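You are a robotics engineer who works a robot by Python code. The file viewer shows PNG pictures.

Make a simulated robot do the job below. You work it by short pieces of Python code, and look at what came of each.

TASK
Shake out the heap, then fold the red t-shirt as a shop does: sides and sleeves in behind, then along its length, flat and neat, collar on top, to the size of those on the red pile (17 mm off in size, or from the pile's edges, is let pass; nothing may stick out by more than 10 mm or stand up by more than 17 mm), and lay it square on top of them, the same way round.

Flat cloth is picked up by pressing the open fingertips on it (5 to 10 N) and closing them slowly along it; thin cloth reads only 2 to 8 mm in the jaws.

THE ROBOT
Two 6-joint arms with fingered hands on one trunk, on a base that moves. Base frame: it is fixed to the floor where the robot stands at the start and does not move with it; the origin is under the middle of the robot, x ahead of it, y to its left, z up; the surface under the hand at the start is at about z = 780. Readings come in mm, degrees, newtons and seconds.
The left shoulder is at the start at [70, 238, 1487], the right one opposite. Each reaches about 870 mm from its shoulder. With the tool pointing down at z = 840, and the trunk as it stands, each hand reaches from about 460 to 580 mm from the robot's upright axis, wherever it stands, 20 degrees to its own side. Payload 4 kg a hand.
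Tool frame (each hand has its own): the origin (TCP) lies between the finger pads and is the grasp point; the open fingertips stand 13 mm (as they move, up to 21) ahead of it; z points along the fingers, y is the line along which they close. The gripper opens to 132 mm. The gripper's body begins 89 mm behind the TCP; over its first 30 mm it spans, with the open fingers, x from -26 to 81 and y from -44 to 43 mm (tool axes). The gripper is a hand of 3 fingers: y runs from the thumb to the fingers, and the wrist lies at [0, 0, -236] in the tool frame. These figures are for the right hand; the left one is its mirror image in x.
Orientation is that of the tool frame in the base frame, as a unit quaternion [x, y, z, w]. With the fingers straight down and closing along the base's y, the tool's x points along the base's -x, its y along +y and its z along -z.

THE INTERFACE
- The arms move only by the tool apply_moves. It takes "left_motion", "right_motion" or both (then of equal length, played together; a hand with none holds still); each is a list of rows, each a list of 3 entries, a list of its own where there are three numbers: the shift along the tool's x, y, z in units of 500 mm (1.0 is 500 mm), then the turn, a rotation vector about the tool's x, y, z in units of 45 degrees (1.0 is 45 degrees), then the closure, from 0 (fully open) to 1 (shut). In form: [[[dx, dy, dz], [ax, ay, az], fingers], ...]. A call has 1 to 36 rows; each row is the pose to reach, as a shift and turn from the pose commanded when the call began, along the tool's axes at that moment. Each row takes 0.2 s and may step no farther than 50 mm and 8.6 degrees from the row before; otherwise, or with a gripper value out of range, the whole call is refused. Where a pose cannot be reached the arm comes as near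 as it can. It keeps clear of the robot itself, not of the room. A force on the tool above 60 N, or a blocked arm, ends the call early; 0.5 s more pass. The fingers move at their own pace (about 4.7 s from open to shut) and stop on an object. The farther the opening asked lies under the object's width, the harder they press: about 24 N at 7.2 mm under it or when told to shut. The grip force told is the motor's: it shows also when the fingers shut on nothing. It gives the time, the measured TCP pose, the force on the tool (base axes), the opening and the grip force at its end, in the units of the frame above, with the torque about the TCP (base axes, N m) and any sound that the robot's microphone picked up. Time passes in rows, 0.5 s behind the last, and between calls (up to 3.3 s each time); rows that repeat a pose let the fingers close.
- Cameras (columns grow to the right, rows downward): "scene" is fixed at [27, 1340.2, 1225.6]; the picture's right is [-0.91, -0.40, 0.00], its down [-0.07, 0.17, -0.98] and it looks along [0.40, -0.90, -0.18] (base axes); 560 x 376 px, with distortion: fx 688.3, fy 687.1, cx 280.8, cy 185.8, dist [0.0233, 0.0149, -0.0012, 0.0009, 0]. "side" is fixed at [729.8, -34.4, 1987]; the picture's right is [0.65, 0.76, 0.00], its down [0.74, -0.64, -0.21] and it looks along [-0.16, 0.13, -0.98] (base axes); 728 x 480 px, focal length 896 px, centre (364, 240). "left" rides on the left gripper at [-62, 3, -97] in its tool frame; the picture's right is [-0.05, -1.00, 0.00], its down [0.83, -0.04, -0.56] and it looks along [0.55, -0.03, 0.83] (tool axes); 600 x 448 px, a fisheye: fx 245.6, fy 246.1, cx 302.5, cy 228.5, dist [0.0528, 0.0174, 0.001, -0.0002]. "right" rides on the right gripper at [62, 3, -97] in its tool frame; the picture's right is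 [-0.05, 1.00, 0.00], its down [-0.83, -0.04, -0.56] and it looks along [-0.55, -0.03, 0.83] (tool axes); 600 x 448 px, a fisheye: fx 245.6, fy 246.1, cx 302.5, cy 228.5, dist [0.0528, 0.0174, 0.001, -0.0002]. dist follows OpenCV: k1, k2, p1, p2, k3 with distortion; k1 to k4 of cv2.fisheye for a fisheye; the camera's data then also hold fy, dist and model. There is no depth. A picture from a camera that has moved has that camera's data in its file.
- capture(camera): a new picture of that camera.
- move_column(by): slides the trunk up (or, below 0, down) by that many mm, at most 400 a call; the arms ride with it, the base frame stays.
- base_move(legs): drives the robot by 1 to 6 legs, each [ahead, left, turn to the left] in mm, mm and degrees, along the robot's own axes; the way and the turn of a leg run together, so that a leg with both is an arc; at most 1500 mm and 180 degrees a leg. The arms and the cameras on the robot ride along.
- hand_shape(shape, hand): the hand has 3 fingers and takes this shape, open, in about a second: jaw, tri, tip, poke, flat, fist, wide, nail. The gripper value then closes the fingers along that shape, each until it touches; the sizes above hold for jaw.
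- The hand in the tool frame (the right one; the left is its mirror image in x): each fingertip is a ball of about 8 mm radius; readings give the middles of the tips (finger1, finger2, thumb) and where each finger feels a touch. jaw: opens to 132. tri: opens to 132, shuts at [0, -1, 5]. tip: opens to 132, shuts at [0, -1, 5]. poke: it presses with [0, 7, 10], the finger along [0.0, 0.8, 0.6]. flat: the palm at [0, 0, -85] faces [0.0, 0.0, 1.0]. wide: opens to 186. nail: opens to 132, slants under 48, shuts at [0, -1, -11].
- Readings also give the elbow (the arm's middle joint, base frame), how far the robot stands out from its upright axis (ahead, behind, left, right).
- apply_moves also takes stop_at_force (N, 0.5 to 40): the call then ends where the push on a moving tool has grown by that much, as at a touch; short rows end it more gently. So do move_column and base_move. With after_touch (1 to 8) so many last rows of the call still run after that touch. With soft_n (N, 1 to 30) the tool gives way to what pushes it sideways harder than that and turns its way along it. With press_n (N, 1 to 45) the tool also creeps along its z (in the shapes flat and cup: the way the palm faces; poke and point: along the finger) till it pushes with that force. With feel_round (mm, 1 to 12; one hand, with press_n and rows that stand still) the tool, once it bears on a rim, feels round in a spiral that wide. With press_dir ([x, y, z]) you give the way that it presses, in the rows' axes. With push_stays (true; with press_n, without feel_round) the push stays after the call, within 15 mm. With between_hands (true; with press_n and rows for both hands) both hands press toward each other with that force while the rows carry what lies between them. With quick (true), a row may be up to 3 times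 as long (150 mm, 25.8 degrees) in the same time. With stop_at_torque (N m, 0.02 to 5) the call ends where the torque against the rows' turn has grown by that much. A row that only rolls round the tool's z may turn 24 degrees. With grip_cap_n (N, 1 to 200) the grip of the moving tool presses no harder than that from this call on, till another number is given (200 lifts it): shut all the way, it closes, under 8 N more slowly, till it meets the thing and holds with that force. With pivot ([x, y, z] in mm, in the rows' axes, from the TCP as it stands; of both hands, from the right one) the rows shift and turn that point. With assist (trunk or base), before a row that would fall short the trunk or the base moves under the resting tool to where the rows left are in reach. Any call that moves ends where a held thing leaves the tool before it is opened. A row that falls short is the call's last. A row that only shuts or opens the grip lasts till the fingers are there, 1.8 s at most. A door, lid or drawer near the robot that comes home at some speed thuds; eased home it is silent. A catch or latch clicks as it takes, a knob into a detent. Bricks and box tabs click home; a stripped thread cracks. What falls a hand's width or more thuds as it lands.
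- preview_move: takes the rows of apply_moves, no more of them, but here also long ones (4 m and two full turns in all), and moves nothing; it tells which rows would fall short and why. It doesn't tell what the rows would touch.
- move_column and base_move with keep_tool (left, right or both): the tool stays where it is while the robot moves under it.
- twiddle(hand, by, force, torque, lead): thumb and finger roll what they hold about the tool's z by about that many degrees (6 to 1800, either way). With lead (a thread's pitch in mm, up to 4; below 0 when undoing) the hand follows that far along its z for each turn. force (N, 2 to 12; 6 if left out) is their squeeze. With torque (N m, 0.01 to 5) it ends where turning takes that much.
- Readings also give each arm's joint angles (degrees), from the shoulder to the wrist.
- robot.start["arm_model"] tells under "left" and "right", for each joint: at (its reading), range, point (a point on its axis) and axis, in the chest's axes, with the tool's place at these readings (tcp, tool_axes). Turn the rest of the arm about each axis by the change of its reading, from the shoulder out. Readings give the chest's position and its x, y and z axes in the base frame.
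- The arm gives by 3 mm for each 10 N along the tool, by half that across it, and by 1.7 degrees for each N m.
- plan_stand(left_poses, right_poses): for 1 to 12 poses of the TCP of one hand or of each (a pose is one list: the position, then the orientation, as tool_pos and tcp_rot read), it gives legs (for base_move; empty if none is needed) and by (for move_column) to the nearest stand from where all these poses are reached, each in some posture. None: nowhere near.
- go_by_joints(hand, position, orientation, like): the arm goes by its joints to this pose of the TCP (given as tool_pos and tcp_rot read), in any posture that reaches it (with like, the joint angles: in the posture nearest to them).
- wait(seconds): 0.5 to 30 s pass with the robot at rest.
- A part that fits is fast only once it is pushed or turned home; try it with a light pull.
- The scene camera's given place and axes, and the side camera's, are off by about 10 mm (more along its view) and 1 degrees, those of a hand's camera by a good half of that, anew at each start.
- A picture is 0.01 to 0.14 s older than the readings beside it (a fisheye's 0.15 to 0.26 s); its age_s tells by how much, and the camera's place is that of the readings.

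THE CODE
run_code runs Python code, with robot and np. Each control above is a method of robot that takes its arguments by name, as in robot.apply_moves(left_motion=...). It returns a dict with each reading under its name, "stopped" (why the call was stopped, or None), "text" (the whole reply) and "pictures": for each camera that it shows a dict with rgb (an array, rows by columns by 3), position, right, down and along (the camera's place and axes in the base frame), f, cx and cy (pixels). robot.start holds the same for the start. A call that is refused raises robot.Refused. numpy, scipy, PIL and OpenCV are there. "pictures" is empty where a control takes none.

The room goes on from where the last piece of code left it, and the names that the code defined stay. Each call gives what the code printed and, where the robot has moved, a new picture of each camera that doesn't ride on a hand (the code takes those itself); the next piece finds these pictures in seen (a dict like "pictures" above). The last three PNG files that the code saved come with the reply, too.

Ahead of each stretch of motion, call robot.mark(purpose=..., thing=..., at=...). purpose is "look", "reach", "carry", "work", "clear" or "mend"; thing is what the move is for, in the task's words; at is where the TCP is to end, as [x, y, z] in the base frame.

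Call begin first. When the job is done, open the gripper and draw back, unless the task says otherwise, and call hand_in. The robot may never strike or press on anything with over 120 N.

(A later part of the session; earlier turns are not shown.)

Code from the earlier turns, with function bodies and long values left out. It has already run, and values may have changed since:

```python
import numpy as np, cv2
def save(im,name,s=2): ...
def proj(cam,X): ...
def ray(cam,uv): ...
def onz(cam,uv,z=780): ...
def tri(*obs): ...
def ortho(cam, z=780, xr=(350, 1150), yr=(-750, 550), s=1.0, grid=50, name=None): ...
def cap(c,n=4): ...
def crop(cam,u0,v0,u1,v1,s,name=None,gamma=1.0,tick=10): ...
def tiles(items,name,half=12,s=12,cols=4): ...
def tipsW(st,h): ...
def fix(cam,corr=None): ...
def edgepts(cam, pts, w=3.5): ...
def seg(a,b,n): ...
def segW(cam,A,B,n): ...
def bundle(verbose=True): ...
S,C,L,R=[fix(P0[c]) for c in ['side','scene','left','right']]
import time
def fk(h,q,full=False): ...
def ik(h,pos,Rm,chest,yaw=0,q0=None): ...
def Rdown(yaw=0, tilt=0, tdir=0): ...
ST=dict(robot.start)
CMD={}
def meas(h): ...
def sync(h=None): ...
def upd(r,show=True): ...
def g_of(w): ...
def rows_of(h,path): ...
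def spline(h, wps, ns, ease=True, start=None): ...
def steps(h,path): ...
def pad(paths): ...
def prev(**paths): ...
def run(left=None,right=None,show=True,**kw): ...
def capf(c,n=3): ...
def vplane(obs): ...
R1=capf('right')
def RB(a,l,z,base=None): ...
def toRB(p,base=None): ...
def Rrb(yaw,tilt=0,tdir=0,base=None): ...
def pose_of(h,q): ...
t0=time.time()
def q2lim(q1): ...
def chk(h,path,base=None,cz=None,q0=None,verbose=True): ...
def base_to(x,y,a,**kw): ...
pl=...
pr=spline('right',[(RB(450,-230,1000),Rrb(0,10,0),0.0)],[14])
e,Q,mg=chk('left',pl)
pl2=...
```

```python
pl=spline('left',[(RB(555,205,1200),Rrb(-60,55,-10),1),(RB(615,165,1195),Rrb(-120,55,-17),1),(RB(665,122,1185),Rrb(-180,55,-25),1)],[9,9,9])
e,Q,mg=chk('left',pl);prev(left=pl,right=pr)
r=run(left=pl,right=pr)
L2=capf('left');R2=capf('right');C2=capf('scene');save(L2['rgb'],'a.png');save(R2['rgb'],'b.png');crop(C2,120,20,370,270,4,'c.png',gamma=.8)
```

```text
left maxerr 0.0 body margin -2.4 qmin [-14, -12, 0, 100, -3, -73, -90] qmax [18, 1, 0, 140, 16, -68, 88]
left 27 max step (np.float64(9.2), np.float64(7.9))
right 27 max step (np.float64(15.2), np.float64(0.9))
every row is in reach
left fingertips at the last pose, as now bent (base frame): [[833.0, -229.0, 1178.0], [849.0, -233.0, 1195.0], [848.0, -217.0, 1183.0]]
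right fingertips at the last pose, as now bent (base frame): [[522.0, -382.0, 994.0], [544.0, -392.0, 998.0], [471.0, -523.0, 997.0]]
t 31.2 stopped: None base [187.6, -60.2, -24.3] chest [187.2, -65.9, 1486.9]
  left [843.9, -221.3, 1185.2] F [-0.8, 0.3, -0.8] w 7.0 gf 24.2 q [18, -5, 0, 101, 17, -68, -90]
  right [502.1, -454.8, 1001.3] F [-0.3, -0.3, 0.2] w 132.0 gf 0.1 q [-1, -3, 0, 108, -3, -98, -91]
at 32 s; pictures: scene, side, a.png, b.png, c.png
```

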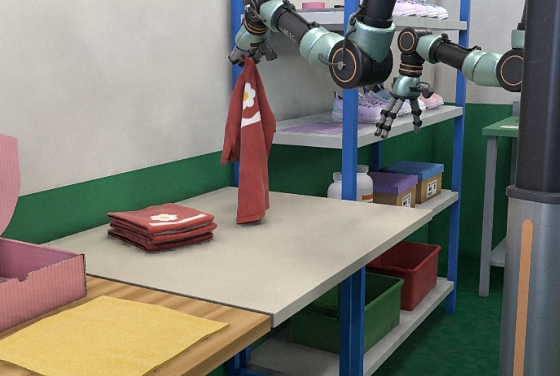

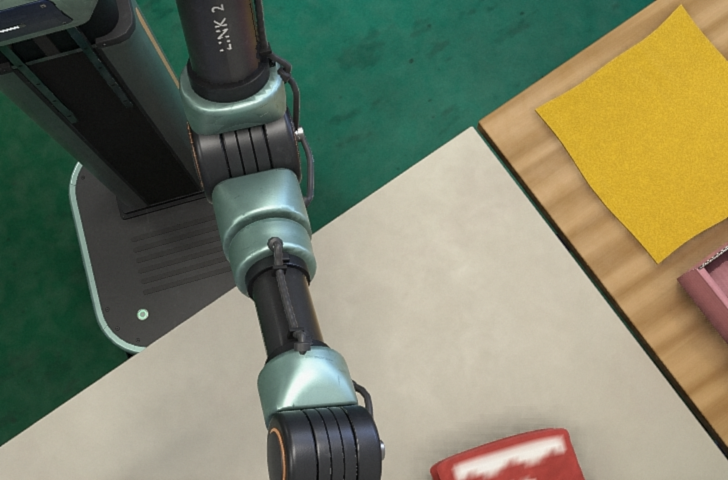

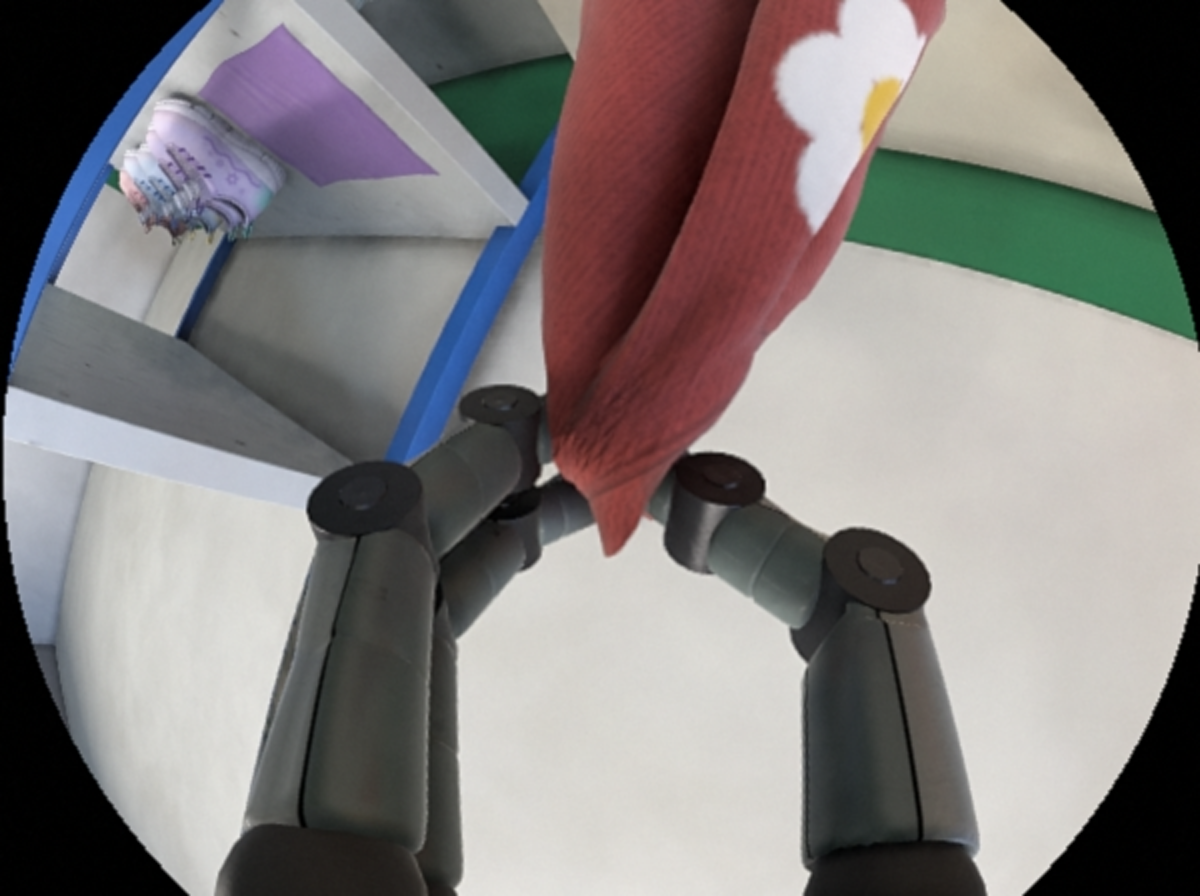

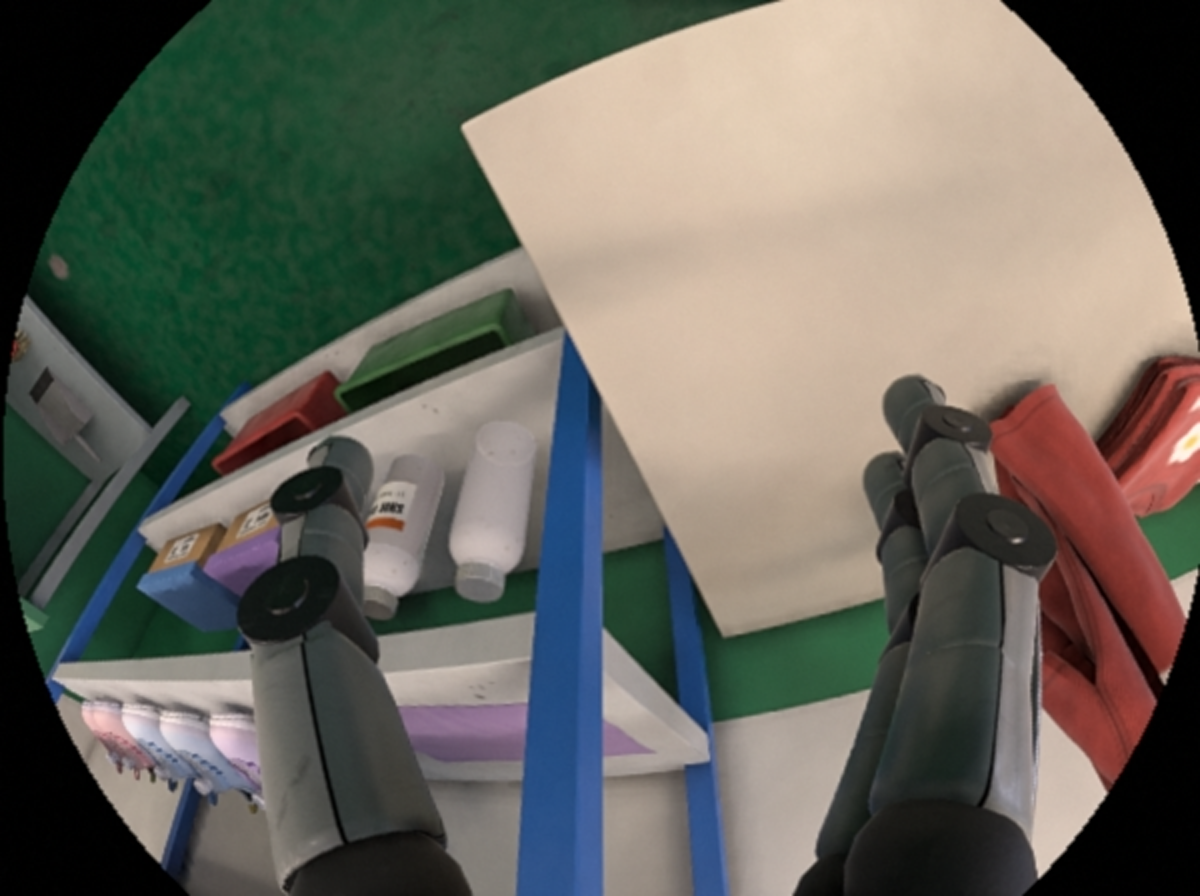

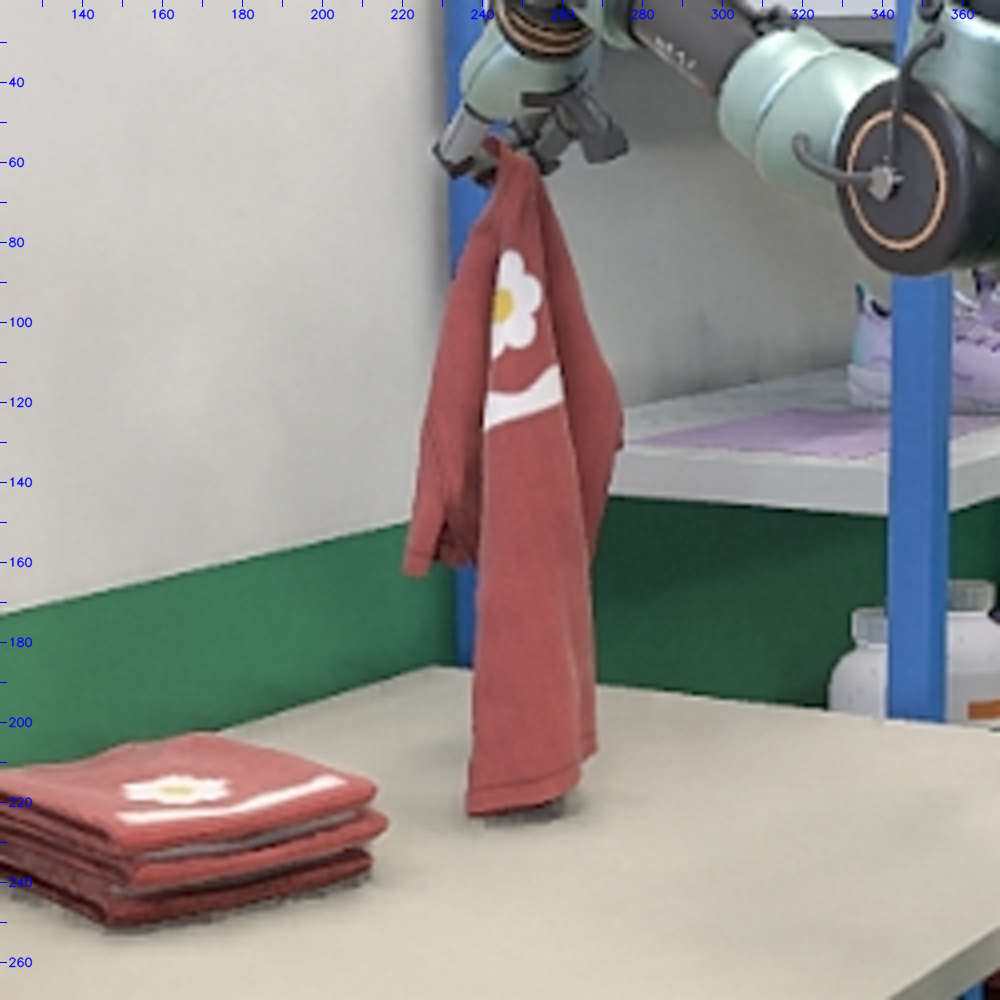

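```python
pl2=spline('left',[(RB(610,120,1140),Rrb(-168,54,-25),1),(RB(460,118,985),Rrb(-160,48,-28),1),(RB(305,110,812),Rrb(-160,40,-32),1)],[4,7,8])
e,Q,mg=chk('left',pl2);print(Q[-1].round());prev(left=pl2)
```

```text
left maxerr 0.0 body margin 0.5 qmin [-31, -9, 0, 85, 15, -68, -106] qmax [18, -7, 0, 111, 39, -27, -81]
[ -30.   -7.    0.   85.   39.  -27. -106.]
left 19 max step (np.float64(37.7), np.float64(3.4))
every row is in reach
left fingertips at the last pose, as now bent (base frame): [[500.0, -93.0, 808.0], [522.0, -92.0, 819.0], [513.0, -79.0, 808.0]]
at 32 s; pictures: scene, side
```

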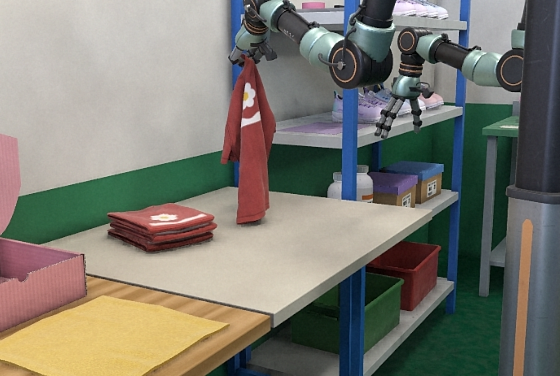

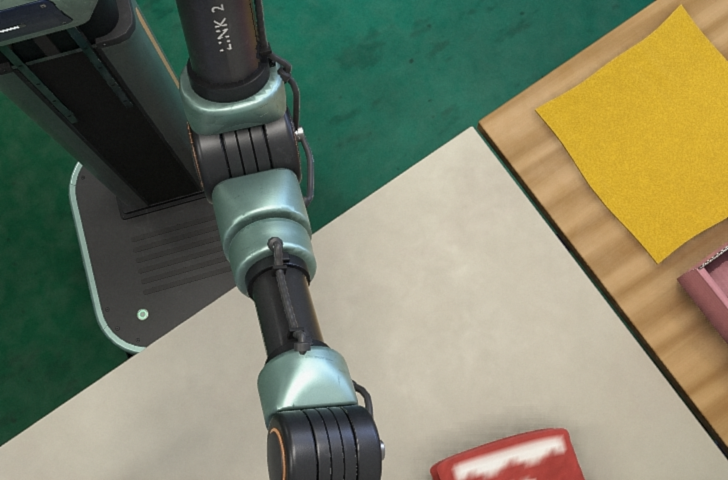

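```python
r=run(left=pl2)
L2=capf('left');S2=capf('side');C2=capf('scene');save(L2['rgb'],'a.png');ortho(S2,z=790,xr=(400,1000),yr=(-450,150),s=1.6,name='b.png');crop(C2,190,150,400,280,6,'c.png',gamma=.8)
```

```text
t 36.6 stopped: None base [187.6, -60.2, -24.3] chest [185.4, -65.1, 1486.9]
  left [512.3, -84.7, 812.5] F [-1.0, 0.4, 0.1] w 7.0 gf 23.8 q [-30, -6, 0, 86, 40, -28, -106]
  right [501.6, -454.6, 1001.4] F [-0.3, -0.1, -0.1] w 132.0 gf 0.0 q [0, -3, 0, 108, -2, -98, -91]
at 39 s; pictures: scene, side, a.png, b.png, c.png
```

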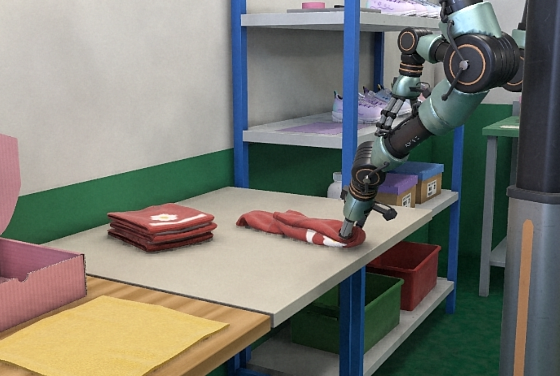

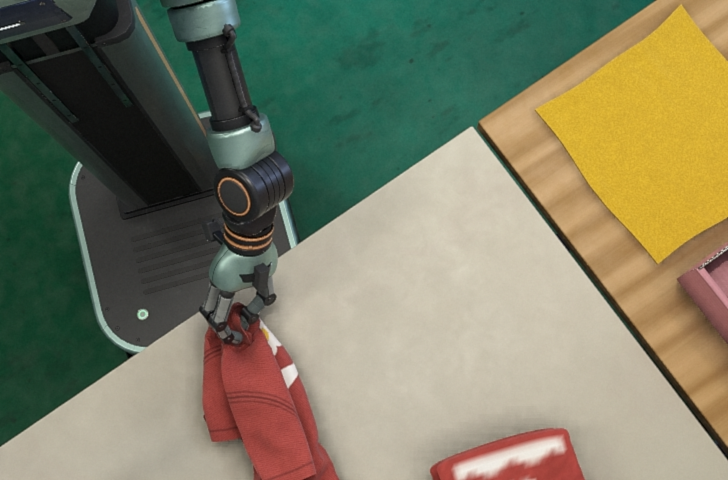

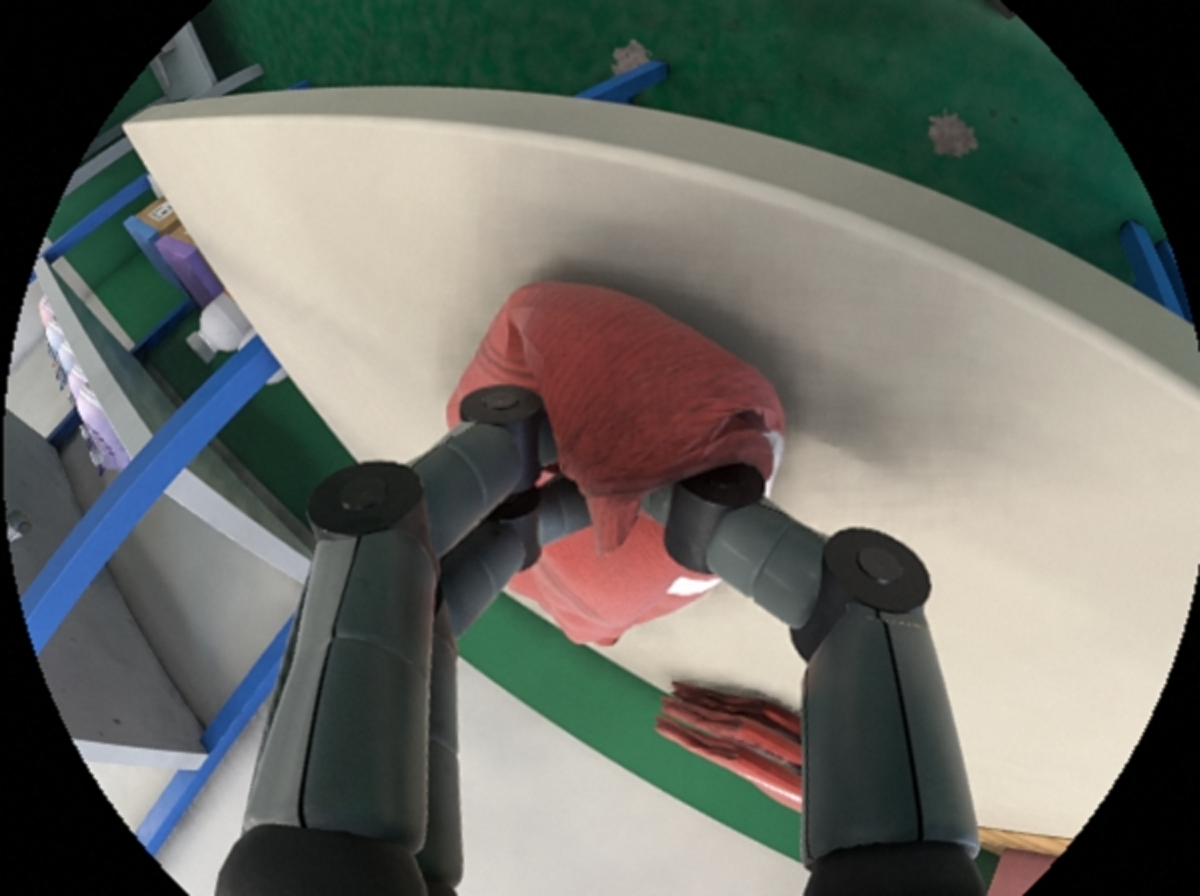

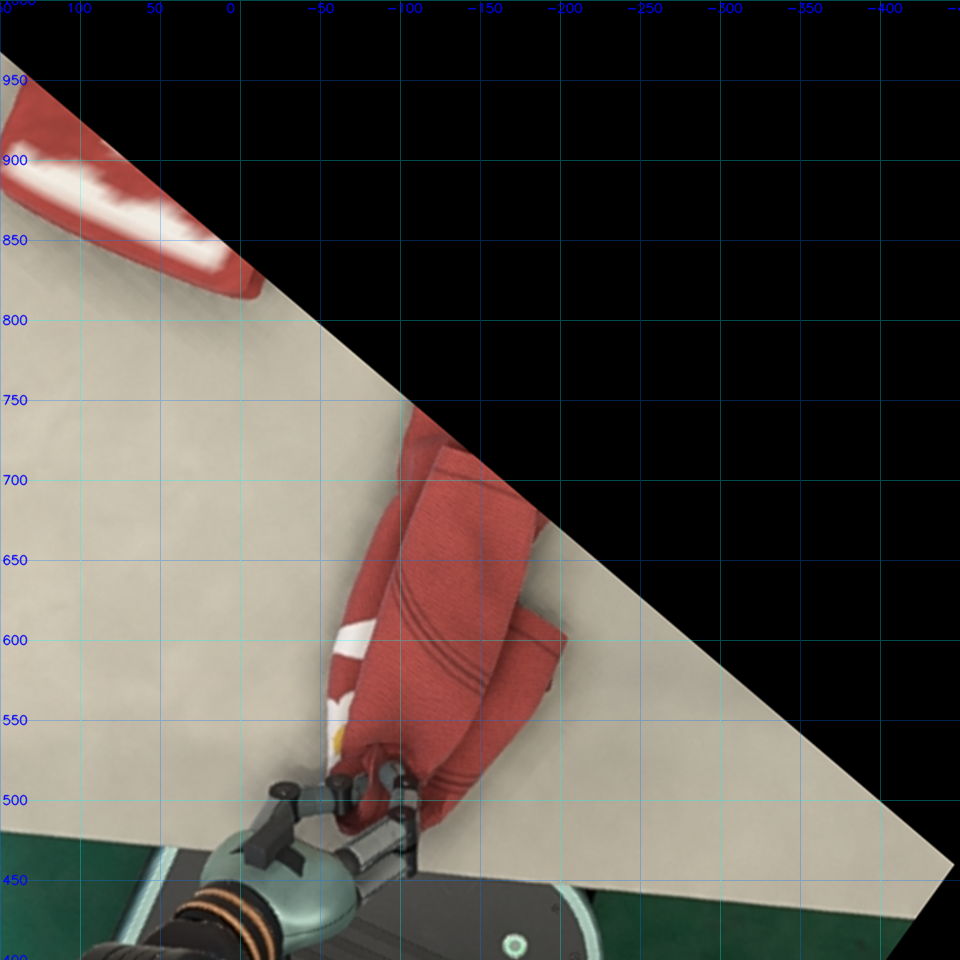

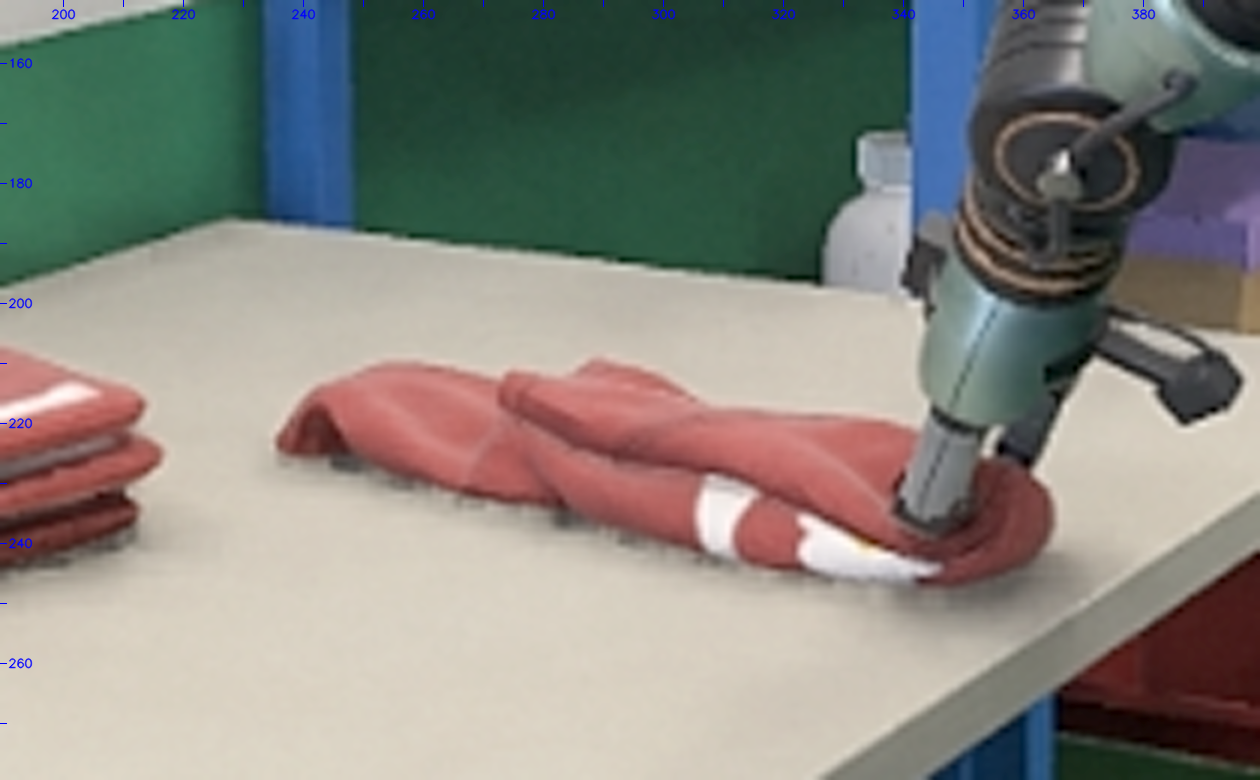

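```python
robot.mark(purpose='clear',thing='red t-shirt (collar)',at=RB(370,175,900).tolist())
p0,R0=CMD['left']
pl=[(p0,R0,g) for g in np.linspace(g_of(8),g_of(36),5)]
pl+=spline('left',[(p0+[-8,4,45],Rrb(-165,28,-32),g_of(50)),(RB(370,175,900),Rrb(-178,0,0),g_of(50))],[4,6],start=pl[-1])
chk('left',pl);prev(left=pl)
r=run(left=pl)
robot.mark(purpose='reach',thing='red t-shirt (upper shoulder)',at=[570,-145,810])
b=RB(0,-100,0); base_to(b[0],b[1],-24)
L2=capf('left');S2=capf('side');C2=capf('scene');save(L2['rgb'],'a.png');ortho(S2,z=800,xr=(420,780),yr=(-330,30),s=2.6,name='b.png');crop(C2,190,150,400,280,6,'c.png',gamma=.8)
```

```text
left maxerr 0.0 body margin -6.7 qmin [-34, -16, 0, 85, -11, -89, -106] qmax [-8, -7, 0, 106, 39, -27, -88]
left 15 max step (np.float64(28.7), np.float64(6.4))
left hand would fall short: row 8, 9, 10, 11, 12, 13, 14, 15 (row 8: the arm would meet the robot's body; short by 10.0 mm and 3.0 degrees; no clear posture reaches the last pose from here; it does with the base -100.0 mm ahead and 0.0 to the left; it does with the tool turned by [-14.0, -6.0, 0.0] degrees about the base axes; with assist the robot looks for a place from which the rows are in reach)
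left fingertips at the last pose, as now bent (base frame): [[584.0, -54.0, 897.0], [605.0, -64.0, 897.0], [600.0, -46.0, 899.0]]
t 43.1 stopped: None base [187.6, -60.2, -24.3] chest [185.4, -65.1, 1486.9]
  left [505.1, -83.7, 831.7] F [-1.1, 0.2, -0.4] w 46.3 gf 0.1 q [-33, -9, 0, 94, 25, -35, -96]
  right [501.5, -454.6, 1001.5] F [-0.3, 0.0, 0.0] w 132.0 gf 0.1 q [0, -3, 0, 108, -2, -98, -91]
  ! left off by [-91.7 -30.7 -68.3]
t 48.6 stopped: None base [141.8, -156.2, -24.2] chest [142.6, -160.3, 1486.9]
  left [463.7, -176.1, 832.6] F [-1.3, 0.1, -0.3] w 45.8 gf 0.0 q [-33, -9, 0, 94, 24, -35, -96]
  right [460.8, -547.1, 1000.5] F [-0.5, -0.1, 0.1] w 132.0 gf 0.0 q [0, -3, 0, 108, -3, -98, -91]
at 49 s; pictures: scene, side, a.png, b.png, c.png
```

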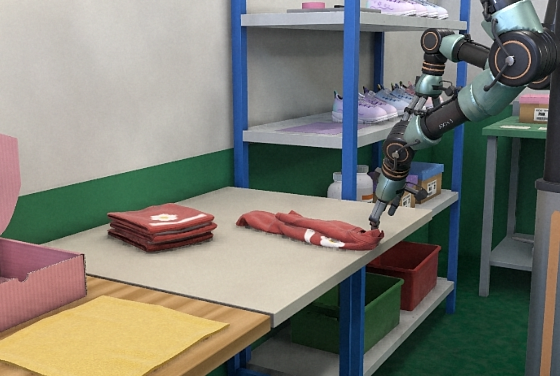

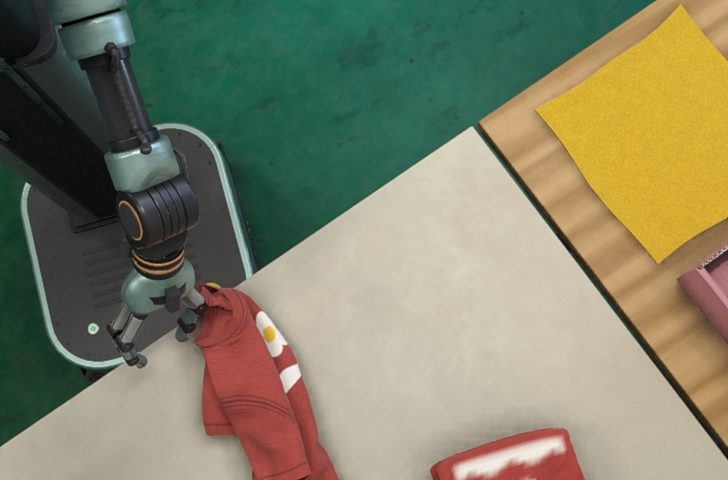

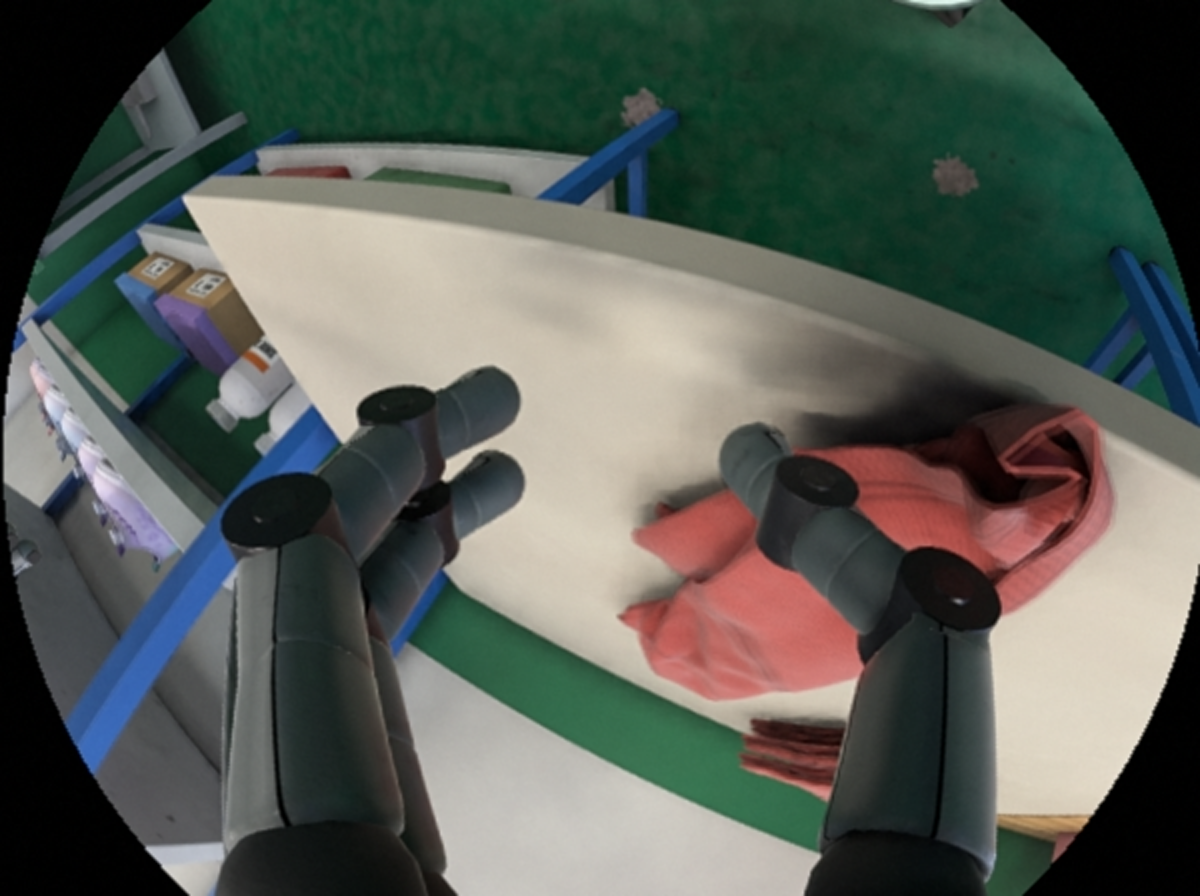

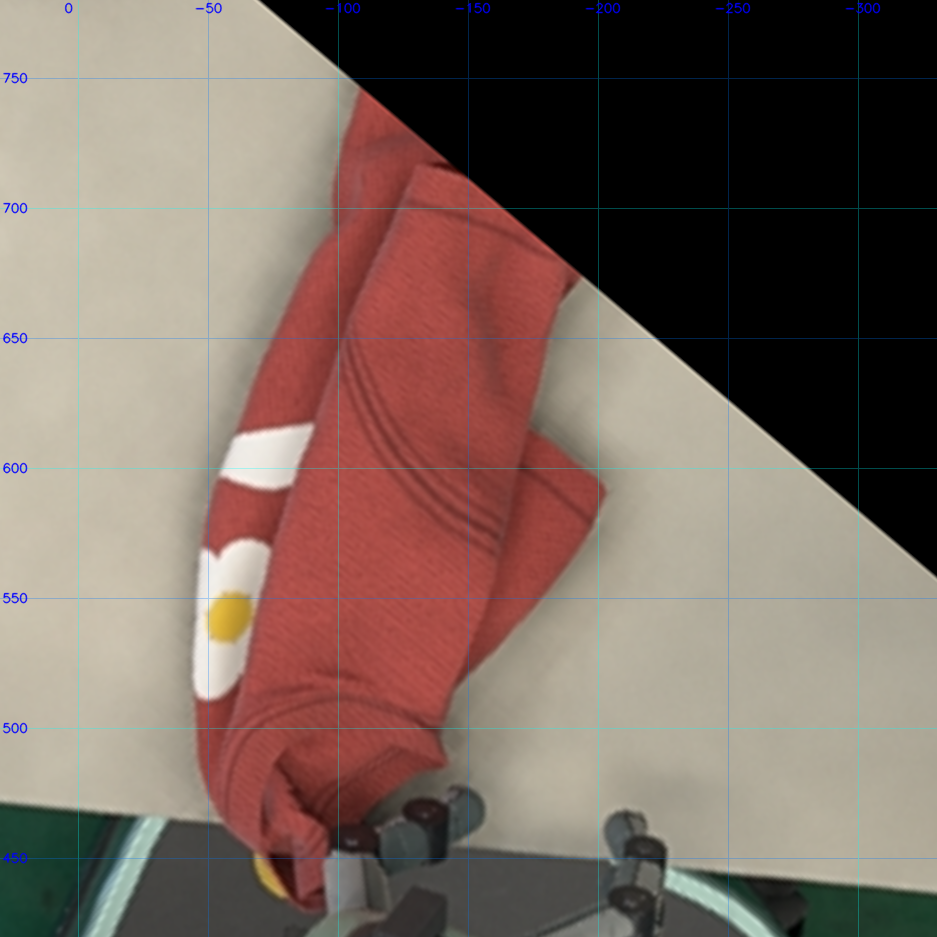

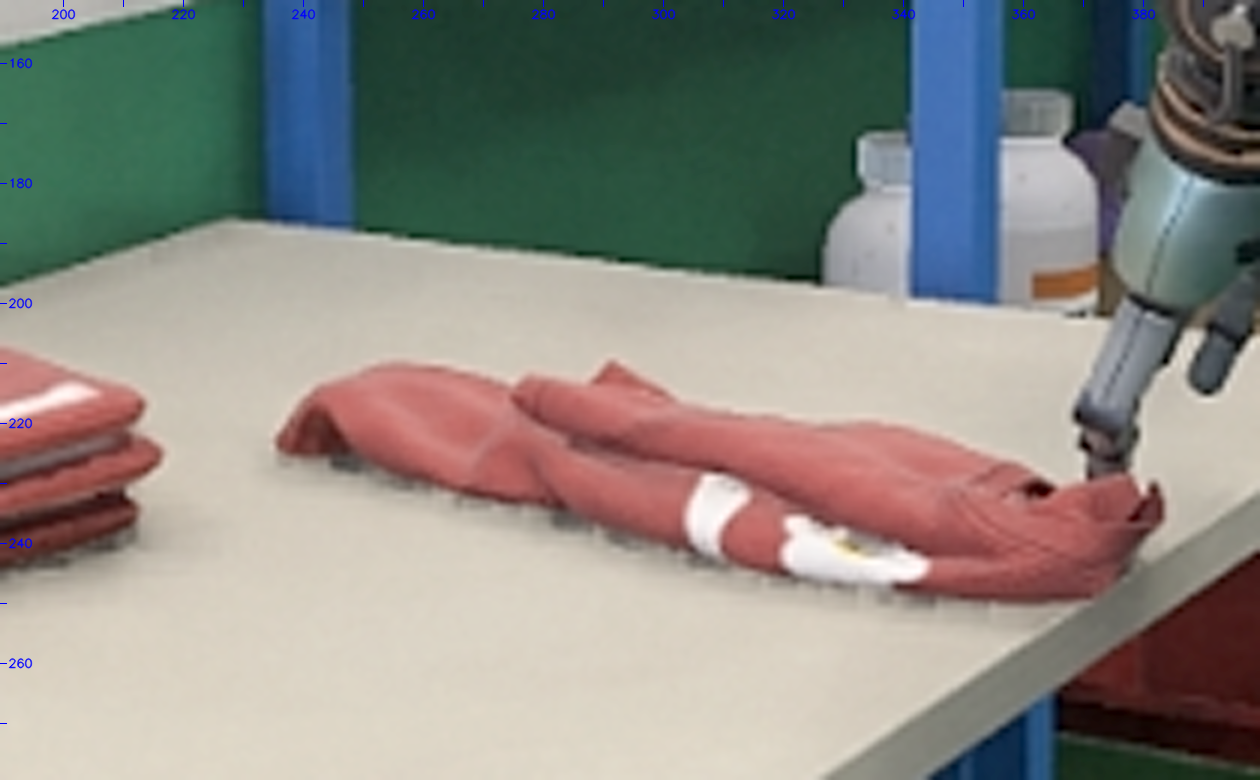

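```python
def go(left=None,right=None,**kw):
    paths=pad({h:p for h,p in (('left',left),('right',right)) if p is not None})
    tx=robot.preview_move(**{h+'_motion':rows_of(h,p) for h,p in paths.items()})['text']
    if 'every row is in reach' not in tx: raise RuntimeError(tx)
    return run(left=left,right=right,**kw)
sync()
us=proj(S2,(571,-161,800));print(us)
for v in [219,220,221]:
    for u in [331,334,337]:
        print(u,v,tri((S2,us),(C2,(u,v))))
# draw the ray's points in the scene and left pictures
it=[]
for z in [790,800,810,820]:
    X=onz(S2,us,z); it.append((C2,proj(C2,X),f'z{z}'))
for z in [790,800,810,820]:
    X=onz(S2,us,z); it.append((L2,proj(L2,X),f'z{z}'))
tiles(it,'a.png',half=25,s=6)
crop(L2,290,180,580,360,4,'b.png',gamma=.8)
```

```text
[221.67121021 401.01789152]
331 219 (array([ 577.23202118, -157.20015512,  819.26810608]), array([4.1, 4.1]))
334 219 (array([ 573.86870723, -158.66530844,  818.72887148]), array([0.6, 0.6]))
337 219 (array([ 570.4967128 , -160.09847577,  818.20806854]), array([3., 3.]))
331 220 (array([ 577.09085991, -157.40702604,  816.7893209 ]), array([4.3, 4.3]))
334 220 (array([ 573.72676636, -158.87432311,  816.24926971]), array([0.7, 0.7]))
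337 220 (array([ 570.35397732, -160.30960566,  815.72776514]), array([2.8, 2.8]))
331 221 (array([ 576.94957237, -157.6139704 ,  814.30867295]), array([4.5, 4.5]))
334 221 (array([ 573.58469915, -159.08341476,  813.76779393]), array([0.9, 0.9]))
337 221 (array([ 570.21111545, -160.52081606,  813.24557674]), array([2.6, 2.6]))
at 49 s; pictures: a.png, b.png
```

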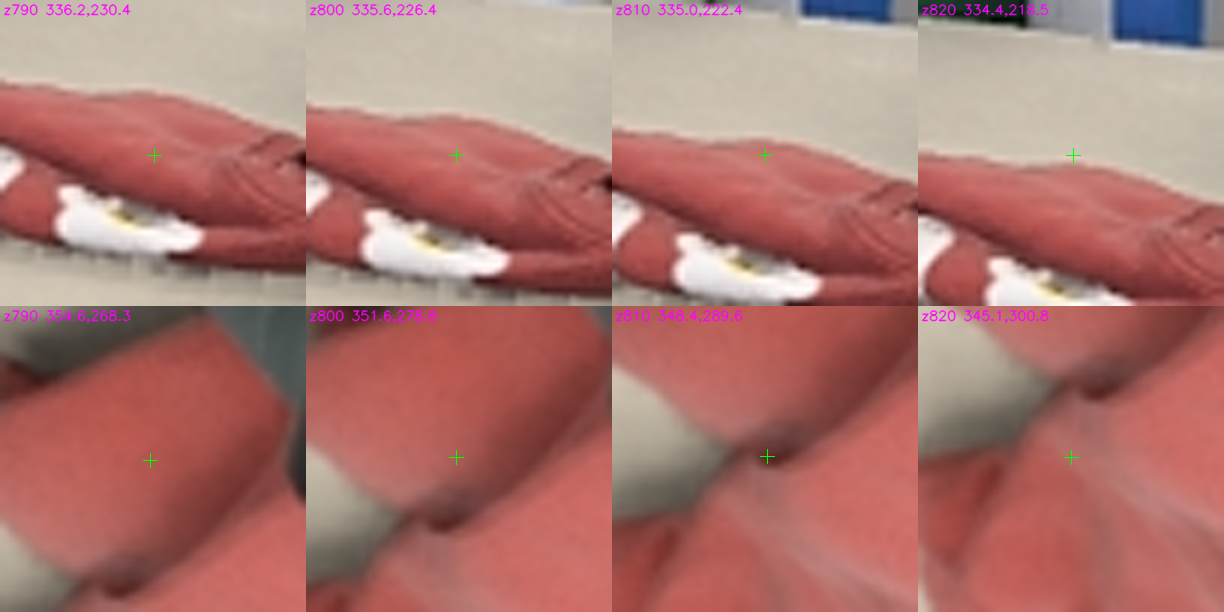

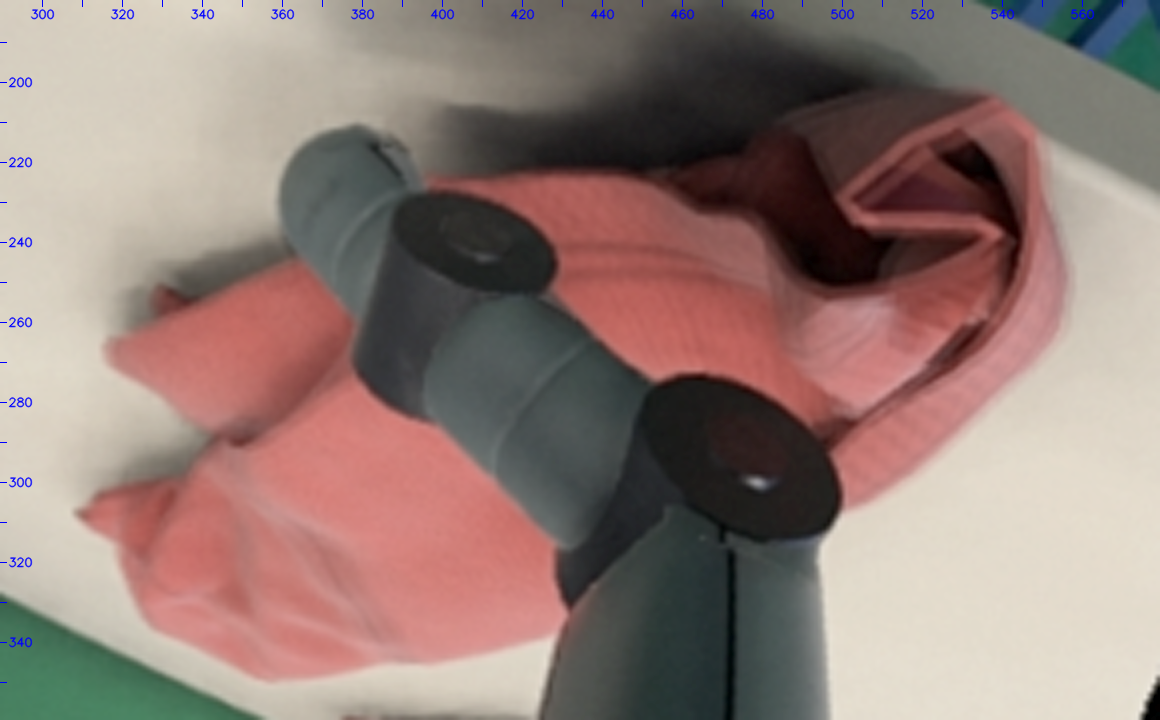

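```python
G=np.array([577,-146.]);Rg=Rdown(-195,3,0)
print(toRB(G))
pl=spline('left',[((505,-150,868),Rrb(-167,24,-25),g_of(46)),((562,-143,872),Rrb(-170,8,0),g_of(46)),((*G,842),Rg,g_of(46))],[4,4,4])
chk('left',pl);prev(left=pl)
r=go(left=pl)
L2=capf('left');save(L2['rgb'],'a.png');ortho(L2,z=812,xr=(480,700),yr=(-260,-40),s=4,name='b.png')
```

```text
[392.77345961 187.70212951]
left maxerr 0.0 body margin 0.3 qmin [-33, -9, 0, 82, -9, -77, -94] qmax [-4, -8, 0, 103, 22, -37, -79]
left 12 max step (np.float64(20.5), np.float64(5.2))
every row is in reach
left fingertips at the last pose, as now bent (base frame): [[558.0, -170.0, 835.0], [582.0, -177.0, 836.0], [587.0, -112.0, 838.0]]
t 51.7 stopped: None base [141.8, -156.0, -24.2] chest [145.5, -156.6, 1486.9]
  left [577.8, -143.5, 840.7] F [-0.3, -0.1, -0.2] w 45.6 gf 0.1 q [-4, -8, 0, 83, -9, -76, -80]
  right [462.2, -544.1, 1001.2] F [-0.2, -0.1, 0.0] w 132.0 gf 0.0 q [0, -3, 0, 108, -3, -98, -91]
  ! left off by [ 0.8  2.5 -1.3]
at 52 s; pictures: scene, side, a.png, b.png
```

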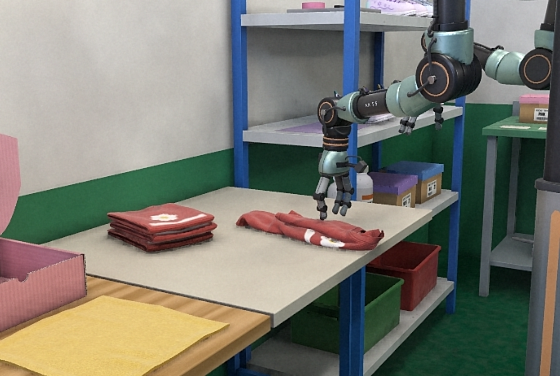

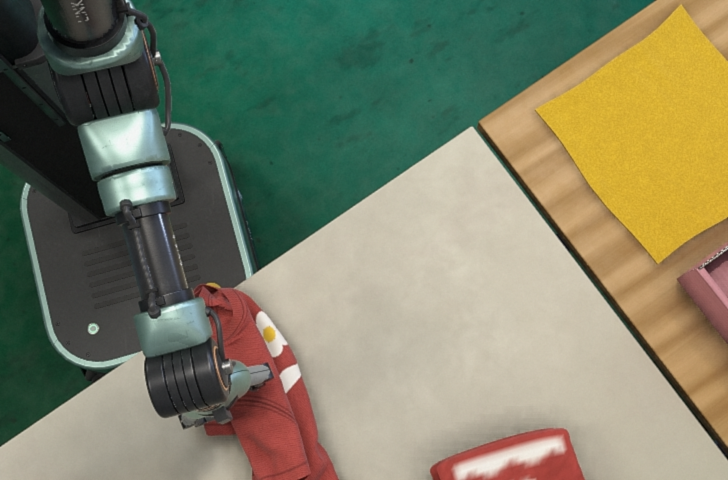

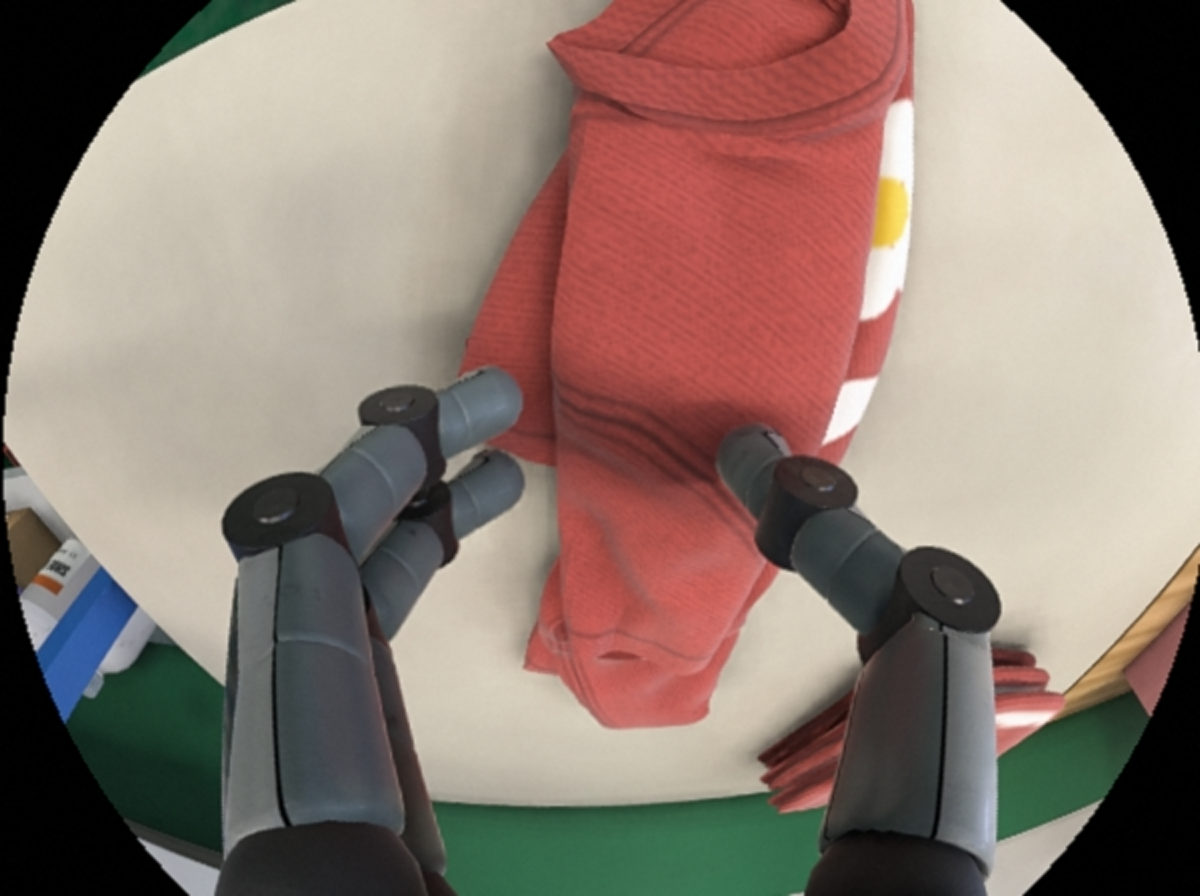

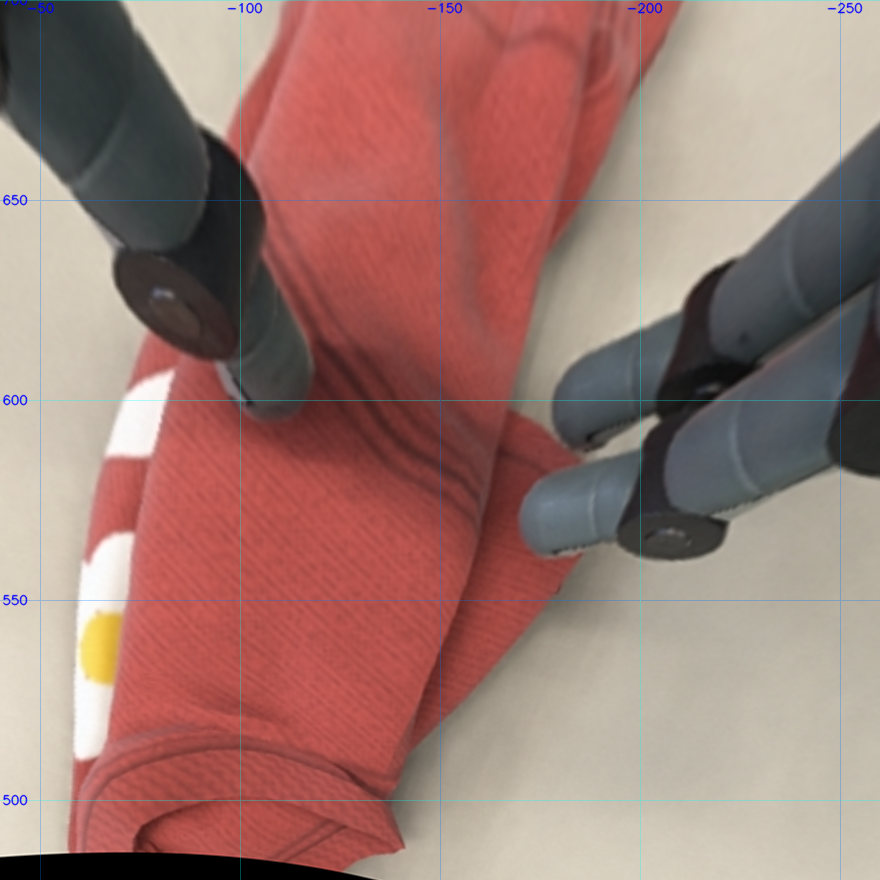

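```python
sync()
pl=spline('left',[((577,-146,812),Rg,g_of(46))],[5])
pl+=[((577,-146,812),Rg,g) for g in np.linspace(g_of(41),1,9)]
r=go(left=pl)
L2=capf('left');save(L2['rgb'],'a.png')
```

```text
t 56.0 stopped: None base [141.8, -156.0, -24.2] chest [145.4, -156.5, 1486.9]
  left [577.1, -145.7, 813.0] F [-0.4, 0.0, 0.0] w 9.6 gf 24.3 q [-3, -8, 0, 76, -9, -71, -78]
  right [462.2, -544.1, 1001.2] F [-0.3, 0.0, 0.1] w 132.0 gf 0.0 q [0, -3, 0, 108, -3, -98, -91]
at 57 s; pictures: scene, side, a.png
```

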